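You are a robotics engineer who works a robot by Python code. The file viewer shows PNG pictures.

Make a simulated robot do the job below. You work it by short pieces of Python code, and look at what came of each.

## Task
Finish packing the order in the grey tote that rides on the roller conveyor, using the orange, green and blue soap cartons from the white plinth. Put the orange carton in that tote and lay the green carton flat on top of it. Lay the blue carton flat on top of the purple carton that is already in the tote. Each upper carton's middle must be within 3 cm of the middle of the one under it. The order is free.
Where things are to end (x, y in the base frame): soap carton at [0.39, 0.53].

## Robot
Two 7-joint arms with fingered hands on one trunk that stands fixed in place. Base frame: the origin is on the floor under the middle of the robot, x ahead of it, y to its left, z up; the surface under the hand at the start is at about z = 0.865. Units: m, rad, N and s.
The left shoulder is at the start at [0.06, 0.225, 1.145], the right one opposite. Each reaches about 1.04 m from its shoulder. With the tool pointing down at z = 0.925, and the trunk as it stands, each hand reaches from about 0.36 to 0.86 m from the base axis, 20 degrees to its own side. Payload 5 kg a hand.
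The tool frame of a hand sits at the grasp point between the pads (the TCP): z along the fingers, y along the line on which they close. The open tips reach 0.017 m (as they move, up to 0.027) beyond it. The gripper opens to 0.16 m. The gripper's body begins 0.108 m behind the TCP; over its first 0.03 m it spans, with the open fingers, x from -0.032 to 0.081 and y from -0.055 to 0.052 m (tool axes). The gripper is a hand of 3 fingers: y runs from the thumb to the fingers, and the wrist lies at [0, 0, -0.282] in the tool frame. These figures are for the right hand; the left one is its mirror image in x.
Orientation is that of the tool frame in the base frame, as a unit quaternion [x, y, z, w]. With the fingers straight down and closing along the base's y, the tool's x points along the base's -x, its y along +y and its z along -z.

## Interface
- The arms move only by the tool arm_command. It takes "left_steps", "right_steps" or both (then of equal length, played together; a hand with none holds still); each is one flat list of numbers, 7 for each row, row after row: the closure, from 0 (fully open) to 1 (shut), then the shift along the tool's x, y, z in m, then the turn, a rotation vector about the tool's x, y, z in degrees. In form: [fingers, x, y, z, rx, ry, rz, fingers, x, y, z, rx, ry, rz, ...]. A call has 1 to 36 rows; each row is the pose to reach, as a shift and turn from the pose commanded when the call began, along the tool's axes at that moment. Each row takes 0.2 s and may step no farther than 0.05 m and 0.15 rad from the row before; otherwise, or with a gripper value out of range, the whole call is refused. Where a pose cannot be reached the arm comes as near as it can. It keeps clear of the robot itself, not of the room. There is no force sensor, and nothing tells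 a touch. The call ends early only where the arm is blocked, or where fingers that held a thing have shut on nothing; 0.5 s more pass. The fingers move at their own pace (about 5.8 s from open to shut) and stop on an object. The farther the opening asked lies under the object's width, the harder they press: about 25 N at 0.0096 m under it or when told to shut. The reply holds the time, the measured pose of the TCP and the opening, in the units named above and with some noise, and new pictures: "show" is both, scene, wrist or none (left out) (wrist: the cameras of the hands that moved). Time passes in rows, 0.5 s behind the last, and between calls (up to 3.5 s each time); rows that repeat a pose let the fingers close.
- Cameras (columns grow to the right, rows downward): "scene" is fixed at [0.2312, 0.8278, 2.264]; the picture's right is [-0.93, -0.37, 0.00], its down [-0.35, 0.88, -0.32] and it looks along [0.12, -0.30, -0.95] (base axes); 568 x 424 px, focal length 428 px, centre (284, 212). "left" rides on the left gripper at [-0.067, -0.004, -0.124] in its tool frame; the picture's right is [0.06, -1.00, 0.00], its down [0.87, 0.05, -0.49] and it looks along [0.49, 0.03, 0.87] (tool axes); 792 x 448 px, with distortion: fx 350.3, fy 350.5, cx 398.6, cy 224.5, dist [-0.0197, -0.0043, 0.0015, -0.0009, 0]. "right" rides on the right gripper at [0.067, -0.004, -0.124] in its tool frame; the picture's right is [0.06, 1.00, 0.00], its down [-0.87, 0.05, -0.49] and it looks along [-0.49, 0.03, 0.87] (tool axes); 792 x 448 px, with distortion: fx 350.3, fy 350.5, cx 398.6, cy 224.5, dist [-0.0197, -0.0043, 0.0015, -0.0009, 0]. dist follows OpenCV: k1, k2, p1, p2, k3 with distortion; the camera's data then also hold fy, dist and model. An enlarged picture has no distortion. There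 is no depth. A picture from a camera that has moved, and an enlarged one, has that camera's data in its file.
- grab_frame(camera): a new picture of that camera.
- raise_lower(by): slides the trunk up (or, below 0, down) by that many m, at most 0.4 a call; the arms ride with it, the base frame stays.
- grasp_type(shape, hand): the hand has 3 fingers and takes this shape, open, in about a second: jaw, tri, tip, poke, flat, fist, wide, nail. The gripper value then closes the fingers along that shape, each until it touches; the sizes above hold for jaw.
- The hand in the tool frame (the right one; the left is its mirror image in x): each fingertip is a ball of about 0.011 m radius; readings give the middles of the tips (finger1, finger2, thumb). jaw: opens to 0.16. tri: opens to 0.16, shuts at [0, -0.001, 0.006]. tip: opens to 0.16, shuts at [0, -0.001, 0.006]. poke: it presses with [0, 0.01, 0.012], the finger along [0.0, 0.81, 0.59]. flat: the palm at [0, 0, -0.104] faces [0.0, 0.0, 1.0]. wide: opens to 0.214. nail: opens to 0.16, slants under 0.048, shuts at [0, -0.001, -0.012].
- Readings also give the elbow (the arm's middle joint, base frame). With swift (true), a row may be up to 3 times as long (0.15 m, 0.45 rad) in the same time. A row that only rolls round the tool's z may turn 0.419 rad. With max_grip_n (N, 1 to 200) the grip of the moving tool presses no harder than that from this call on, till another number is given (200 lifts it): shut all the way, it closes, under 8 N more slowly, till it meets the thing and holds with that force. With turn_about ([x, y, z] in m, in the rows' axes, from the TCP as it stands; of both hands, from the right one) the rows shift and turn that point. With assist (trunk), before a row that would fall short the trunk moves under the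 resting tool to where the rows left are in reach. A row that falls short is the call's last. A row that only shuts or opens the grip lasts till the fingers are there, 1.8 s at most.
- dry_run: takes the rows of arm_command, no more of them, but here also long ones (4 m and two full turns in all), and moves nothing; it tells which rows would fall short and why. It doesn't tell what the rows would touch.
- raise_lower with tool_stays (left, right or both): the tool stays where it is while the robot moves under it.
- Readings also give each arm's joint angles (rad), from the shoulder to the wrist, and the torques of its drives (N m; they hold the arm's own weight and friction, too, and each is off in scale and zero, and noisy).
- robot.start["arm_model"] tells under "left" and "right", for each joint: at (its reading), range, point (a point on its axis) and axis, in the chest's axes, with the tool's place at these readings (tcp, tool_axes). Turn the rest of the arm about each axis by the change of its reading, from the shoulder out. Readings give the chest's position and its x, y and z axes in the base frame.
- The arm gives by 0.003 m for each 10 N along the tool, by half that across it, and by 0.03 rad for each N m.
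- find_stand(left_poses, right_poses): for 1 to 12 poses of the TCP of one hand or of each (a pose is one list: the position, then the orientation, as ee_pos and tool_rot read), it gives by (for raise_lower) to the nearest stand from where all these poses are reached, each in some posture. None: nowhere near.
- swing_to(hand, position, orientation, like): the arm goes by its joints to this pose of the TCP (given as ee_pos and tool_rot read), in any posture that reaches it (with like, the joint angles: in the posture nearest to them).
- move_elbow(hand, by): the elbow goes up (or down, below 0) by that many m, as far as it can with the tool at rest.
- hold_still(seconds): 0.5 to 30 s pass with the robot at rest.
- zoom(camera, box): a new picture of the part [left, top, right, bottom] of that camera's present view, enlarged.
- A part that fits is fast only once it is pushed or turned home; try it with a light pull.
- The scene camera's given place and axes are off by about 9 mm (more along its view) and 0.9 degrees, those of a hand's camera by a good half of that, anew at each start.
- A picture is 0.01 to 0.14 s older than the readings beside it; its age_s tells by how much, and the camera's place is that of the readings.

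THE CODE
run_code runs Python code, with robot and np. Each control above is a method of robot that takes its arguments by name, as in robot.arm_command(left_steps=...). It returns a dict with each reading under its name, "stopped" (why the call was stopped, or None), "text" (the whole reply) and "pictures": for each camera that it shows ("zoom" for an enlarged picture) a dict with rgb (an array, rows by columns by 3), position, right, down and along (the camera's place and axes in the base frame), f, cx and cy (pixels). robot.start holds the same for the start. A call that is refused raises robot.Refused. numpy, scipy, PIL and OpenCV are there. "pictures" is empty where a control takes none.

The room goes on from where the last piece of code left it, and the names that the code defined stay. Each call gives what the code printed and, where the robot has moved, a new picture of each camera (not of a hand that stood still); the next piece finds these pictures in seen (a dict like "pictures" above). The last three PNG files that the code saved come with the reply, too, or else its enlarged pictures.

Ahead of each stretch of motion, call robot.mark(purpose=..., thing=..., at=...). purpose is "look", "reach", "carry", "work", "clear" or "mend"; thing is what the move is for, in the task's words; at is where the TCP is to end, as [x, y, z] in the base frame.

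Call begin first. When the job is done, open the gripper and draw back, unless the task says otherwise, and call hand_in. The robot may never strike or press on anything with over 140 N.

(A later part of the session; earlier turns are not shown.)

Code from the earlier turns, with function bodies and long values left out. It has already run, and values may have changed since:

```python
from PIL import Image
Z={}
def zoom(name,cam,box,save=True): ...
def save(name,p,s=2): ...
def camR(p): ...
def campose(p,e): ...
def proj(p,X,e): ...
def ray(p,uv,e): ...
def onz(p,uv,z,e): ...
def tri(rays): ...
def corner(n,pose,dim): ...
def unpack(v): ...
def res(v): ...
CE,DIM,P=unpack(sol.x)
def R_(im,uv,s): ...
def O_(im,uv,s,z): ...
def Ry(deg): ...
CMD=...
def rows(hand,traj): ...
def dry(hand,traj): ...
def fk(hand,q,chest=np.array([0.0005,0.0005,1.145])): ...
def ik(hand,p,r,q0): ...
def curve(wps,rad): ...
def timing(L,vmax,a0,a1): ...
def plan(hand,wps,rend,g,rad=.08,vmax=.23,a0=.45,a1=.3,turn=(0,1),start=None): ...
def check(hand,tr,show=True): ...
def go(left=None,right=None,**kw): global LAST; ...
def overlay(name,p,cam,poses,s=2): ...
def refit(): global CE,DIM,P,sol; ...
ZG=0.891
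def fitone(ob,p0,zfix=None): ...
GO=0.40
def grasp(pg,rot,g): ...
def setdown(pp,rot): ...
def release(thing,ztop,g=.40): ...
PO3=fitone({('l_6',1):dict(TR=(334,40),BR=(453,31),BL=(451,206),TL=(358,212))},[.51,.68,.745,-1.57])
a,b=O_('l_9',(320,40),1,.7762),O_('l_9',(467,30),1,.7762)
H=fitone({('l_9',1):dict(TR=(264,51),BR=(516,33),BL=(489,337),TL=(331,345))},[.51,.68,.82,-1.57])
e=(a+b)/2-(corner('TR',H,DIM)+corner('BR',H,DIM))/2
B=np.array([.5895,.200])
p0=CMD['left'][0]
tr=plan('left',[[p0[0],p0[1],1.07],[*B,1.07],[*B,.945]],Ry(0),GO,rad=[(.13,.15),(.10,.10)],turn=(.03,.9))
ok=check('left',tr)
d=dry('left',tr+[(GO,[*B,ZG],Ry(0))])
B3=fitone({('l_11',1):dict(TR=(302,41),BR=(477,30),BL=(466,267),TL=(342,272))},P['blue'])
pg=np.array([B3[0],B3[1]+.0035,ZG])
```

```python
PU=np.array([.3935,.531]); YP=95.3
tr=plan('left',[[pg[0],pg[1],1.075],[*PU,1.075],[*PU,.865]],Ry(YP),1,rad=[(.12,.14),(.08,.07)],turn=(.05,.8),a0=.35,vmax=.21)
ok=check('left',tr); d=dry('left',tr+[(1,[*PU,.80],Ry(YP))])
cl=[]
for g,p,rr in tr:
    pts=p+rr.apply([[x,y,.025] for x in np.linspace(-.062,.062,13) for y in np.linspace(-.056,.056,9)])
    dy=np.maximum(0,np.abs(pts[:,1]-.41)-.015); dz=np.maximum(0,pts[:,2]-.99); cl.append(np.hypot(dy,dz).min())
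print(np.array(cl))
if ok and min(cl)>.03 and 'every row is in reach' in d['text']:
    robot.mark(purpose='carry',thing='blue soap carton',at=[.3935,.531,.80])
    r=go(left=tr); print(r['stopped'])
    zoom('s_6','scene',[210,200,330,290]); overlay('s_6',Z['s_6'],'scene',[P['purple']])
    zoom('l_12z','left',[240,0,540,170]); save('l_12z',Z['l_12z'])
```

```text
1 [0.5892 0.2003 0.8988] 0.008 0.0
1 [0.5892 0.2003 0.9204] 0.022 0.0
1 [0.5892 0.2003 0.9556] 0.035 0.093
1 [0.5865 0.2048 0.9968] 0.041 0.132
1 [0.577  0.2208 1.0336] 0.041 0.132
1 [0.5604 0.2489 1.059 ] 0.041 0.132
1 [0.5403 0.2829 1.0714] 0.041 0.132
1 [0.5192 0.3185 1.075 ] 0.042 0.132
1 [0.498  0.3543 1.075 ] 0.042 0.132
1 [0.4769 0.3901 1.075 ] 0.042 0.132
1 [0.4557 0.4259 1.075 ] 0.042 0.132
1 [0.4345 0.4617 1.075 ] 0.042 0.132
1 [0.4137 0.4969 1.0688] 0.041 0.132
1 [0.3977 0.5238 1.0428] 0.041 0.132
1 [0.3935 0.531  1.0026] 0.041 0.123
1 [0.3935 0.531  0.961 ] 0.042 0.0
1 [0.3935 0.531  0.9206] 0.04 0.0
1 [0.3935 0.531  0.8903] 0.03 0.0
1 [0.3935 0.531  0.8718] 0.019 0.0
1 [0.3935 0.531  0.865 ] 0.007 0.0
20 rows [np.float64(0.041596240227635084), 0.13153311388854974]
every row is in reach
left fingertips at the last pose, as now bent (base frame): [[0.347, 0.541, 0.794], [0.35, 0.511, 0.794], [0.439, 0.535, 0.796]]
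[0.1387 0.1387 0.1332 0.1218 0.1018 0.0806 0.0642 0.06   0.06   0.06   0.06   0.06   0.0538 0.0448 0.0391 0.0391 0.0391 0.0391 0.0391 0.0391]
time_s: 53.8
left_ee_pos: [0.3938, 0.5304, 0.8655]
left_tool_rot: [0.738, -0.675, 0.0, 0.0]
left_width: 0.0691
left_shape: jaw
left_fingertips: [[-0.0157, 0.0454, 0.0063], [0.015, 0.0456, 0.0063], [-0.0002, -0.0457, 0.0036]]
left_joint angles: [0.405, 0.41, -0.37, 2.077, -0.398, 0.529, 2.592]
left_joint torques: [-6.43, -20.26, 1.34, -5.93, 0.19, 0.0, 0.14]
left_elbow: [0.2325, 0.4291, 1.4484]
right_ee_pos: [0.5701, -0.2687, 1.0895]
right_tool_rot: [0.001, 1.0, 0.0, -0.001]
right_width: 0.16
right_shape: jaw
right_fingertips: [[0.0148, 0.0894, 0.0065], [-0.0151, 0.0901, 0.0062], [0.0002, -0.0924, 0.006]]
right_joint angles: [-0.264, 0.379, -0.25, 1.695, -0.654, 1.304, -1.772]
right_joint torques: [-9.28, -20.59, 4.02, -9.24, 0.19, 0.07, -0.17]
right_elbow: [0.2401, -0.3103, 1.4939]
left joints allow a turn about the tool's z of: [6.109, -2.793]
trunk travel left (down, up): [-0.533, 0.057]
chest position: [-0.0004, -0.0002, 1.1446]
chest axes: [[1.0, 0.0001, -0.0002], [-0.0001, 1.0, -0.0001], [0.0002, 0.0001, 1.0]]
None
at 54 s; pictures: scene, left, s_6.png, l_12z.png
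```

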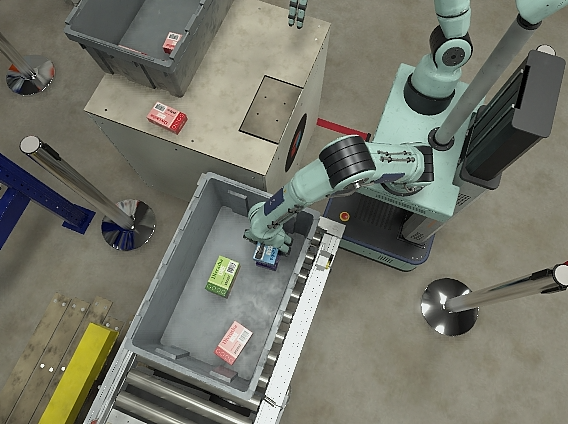

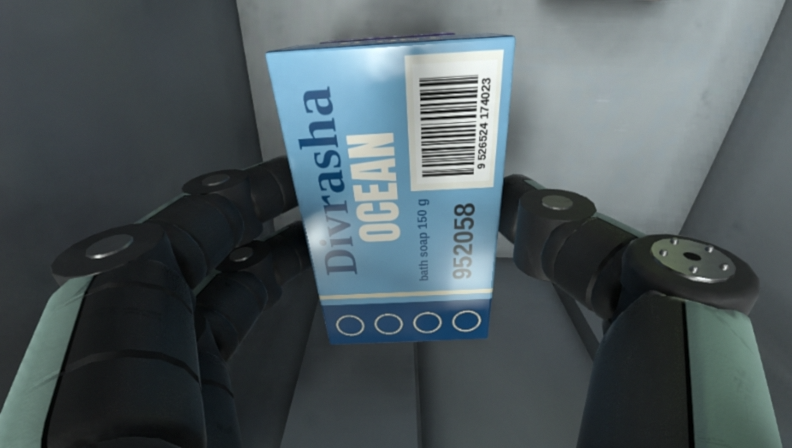

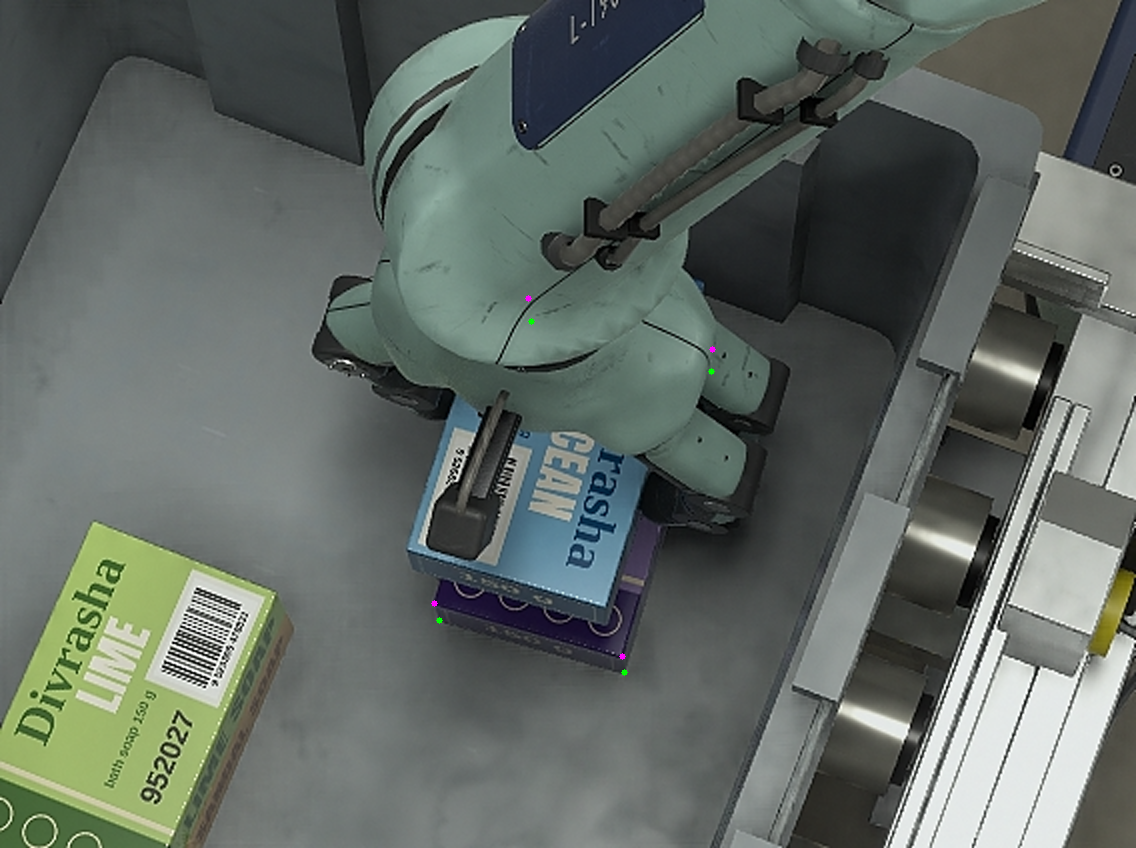

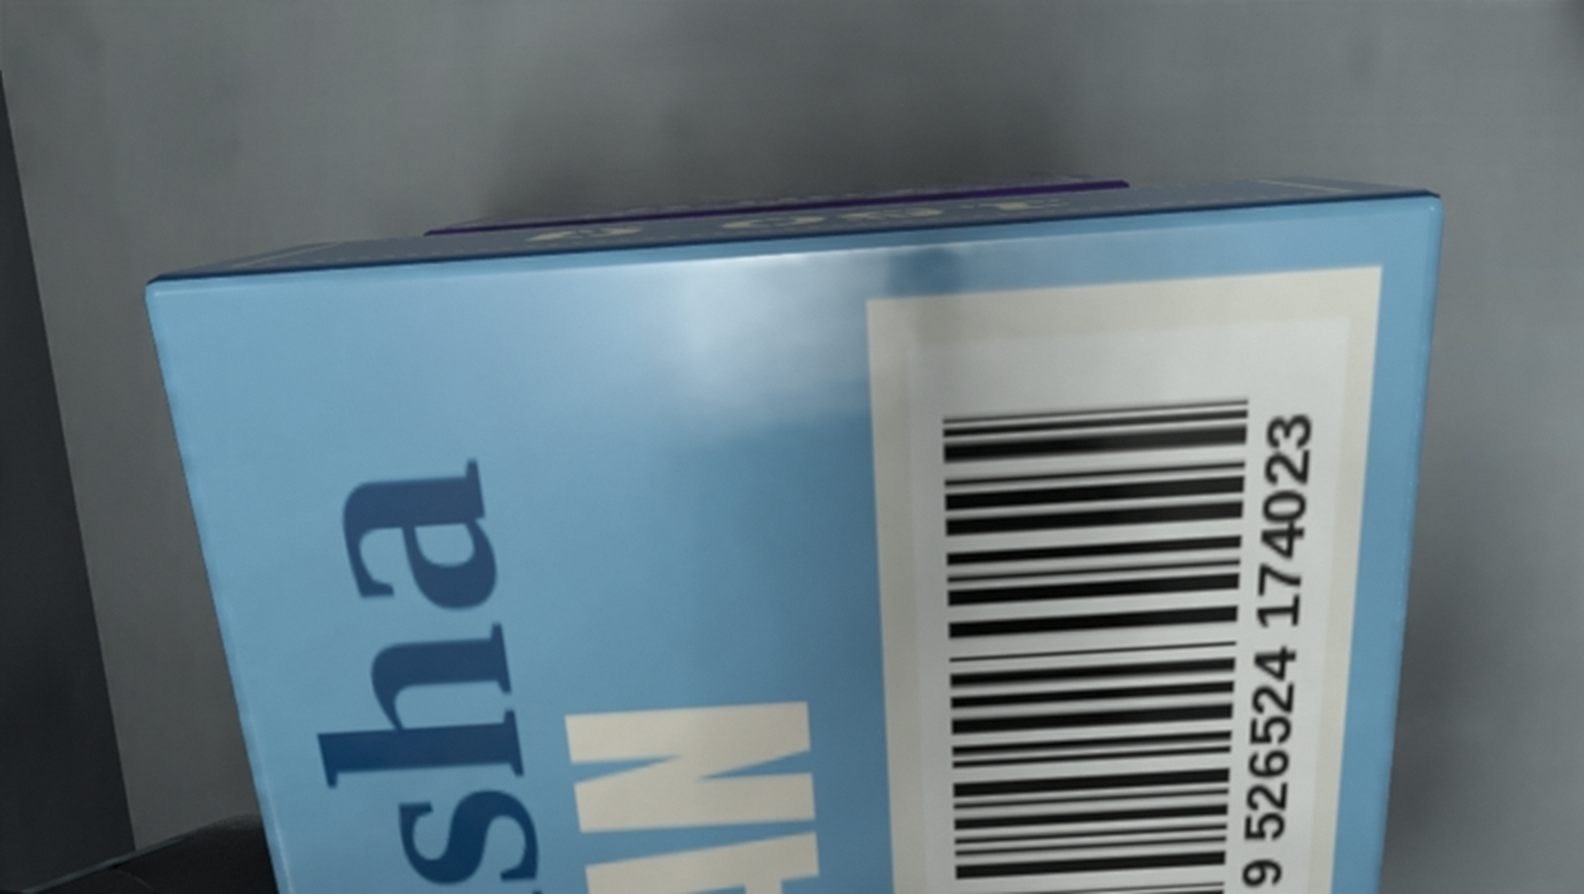

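```python
Z['l_12']=seen['left']
a,b=O_('l_12z',(424,231),2,.7762),O_('l_12z',(1129,181),2,.7762); print(a,b,np.linalg.norm(a-b))
H=fitone({('l_12',1):dict(TR=(265,53),BR=(516,36),BL=(488,338),TL=(331,345))},[.39,.53,.84,1.66])
e=(a+b)/2-(corner('TR',H,DIM)+corner('BR',H,DIM))/2; print('edge offset',e)
assert np.linalg.norm(e[:2])<.006
if setdown(np.array([PU[0]+e[0],PU[1]+e[1],.799]),Ry(YP)): r=release('blue soap carton',1.10,g=.42)
```

```text
[0.3514 0.5856 0.7762] [0.4237 0.5921 0.7762] 0.07256781538673941
pose [0.3963 0.5287 0.8399 1.6588] 95.04288754717457 rms 0.333773899224019
edge offset [-0.0033 -0.0008 -0.0965]
6 rows [np.float64(0.020009832282259464), 0]
err [-0.0008 -0.0002  0.0004] [-6.71, -19.8, 0.78, -4.64, 0.07, 0.05, 0.07] 0.0691 None
11 rows [np.float64(0.043151009318186384), 0]
time_s: 58.8
left_ee_pos: [0.3911, 0.5314, 1.1016]
left_tool_rot: [0.738, -0.675, 0.0, -0.001]
left_width: 0.0922
left_shape: jaw
left_fingertips: [[-0.0154, 0.0565, 0.0061], [0.0151, 0.0572, 0.0057], [0.0003, -0.0594, 0.0053]]
left_joint angles: [0.173, 0.003, -0.386, 1.888, -0.689, 1.272, 2.454]
left_joint torques: [-4.8, -11.43, 3.62, -9.19, 0.1, 0.1, 0.05]
left_elbow: [0.0965, 0.3818, 1.5133]
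right_ee_pos: [0.57, -0.2688, 1.0895]
right_tool_rot: [0.001, 1.0, 0.0, -0.001]
right_width: 0.16
right_shape: jaw
right_fingertips: [[0.0148, 0.0894, 0.0065], [-0.0151, 0.0901, 0.0062], [0.0002, -0.0924, 0.006]]
right_joint angles: [-0.264, 0.379, -0.25, 1.695, -0.654, 1.304, -1.772]
right_joint torques: [-9.02, -21.02, 4.25, -9.34, 0.19, 0.1, -0.24]
right_elbow: [0.2401, -0.3103, 1.4939]
left joints allow a turn about the tool's z of: [5.411, -0.524]
trunk travel left (down, up): [-0.533, 0.057]
chest position: [-0.0005, -0.0002, 1.1449]
chest axes: [[1.0, 0.0, -0.0001], [0.0, 1.0, -0.0001], [0.0001, 0.0001, 1.0]]
at 59 s; pictures: scene, left
```

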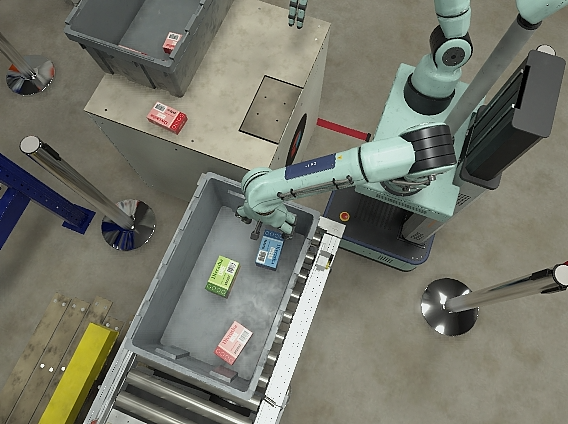

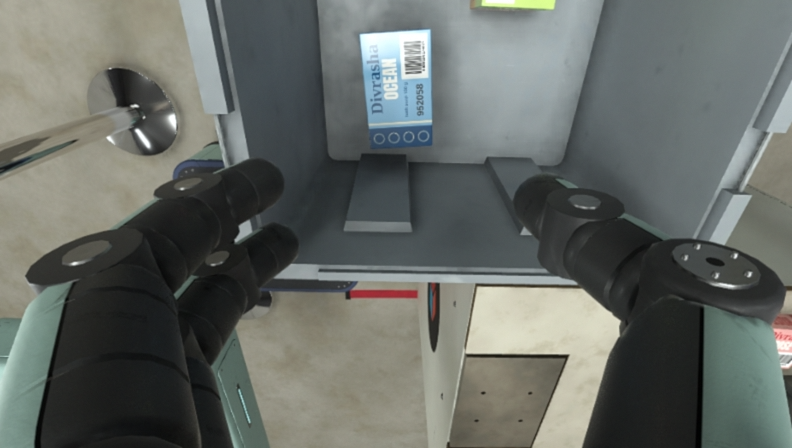

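```python
zoom('s_7','scene',[190,215,310,305])
POs=fitone({('s_4',2):dict(TR=(294,401),BR=(474,470),BL=(344,779),TL=(161,706))},PO3,zfix=.746)
up=np.array([0,0,DIM[2],0])
overlay('s_7',Z['s_7'],'scene',[POs+up,P['purple']+up])
zoom('s_tote2','scene',[110,175,350,405]); zoom('s_t22','scene',[50,0,310,130])
Image.fromarray(np.vstack([np.hstack([Z['s_tote']['rgb'],Z['s_tote2']['rgb']]),np.hstack([Z['s_t2']['rgb'],Z['s_t22']['rgb']])])).save('cmp.png')
Z['l_13']=seen['left']; fitone({('l_13',1):dict(TR=(360,34),BR=(431,30),BL=(432,146),TL=(370,149))},[.39,.53,.776,1.66])
```

```text
pose [ 0.5084  0.6751  0.746  -1.5679] -89.8318008946877 rms 0.40985730727616426
pose [0.3941 0.5287 0.7814 1.649 ] 94.48209397752888 rms 0.22926115323930155
at 59 s; pictures: s_7.png, cmp.png
```

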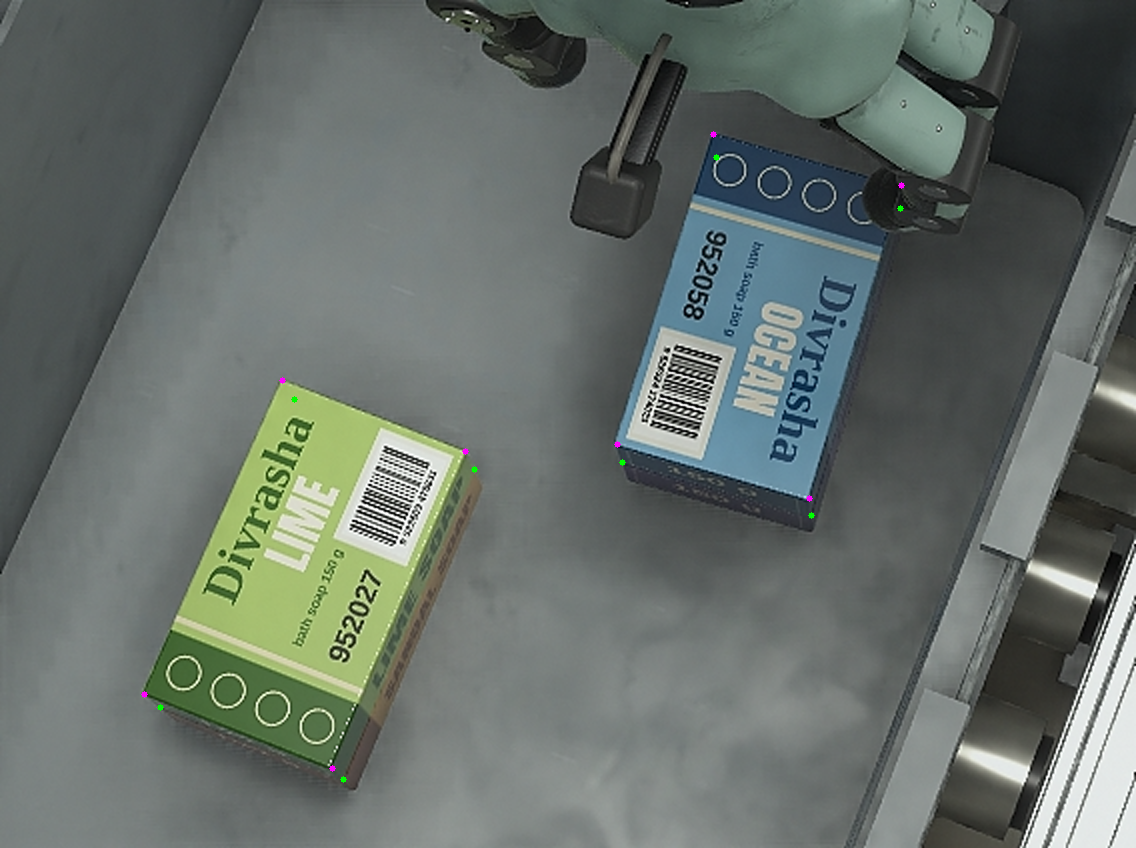

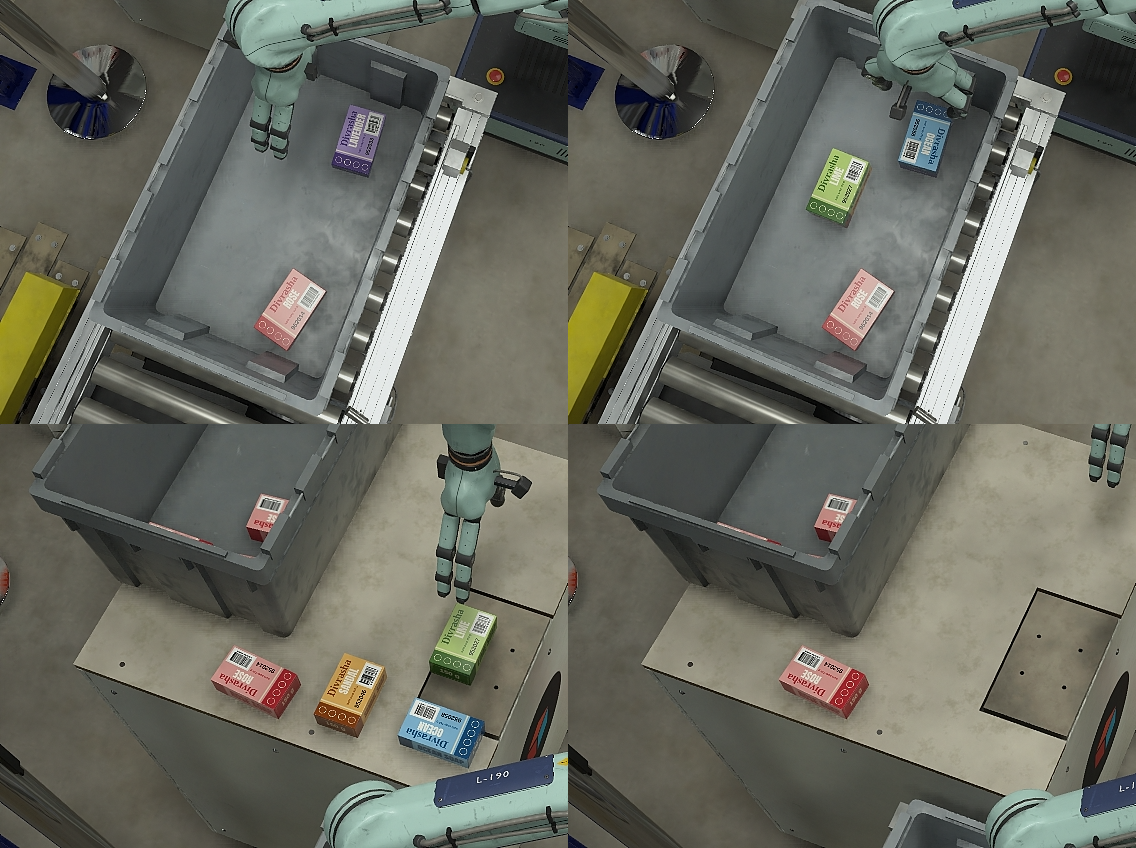

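Request:
hand_in()

```text
Handed in.
```

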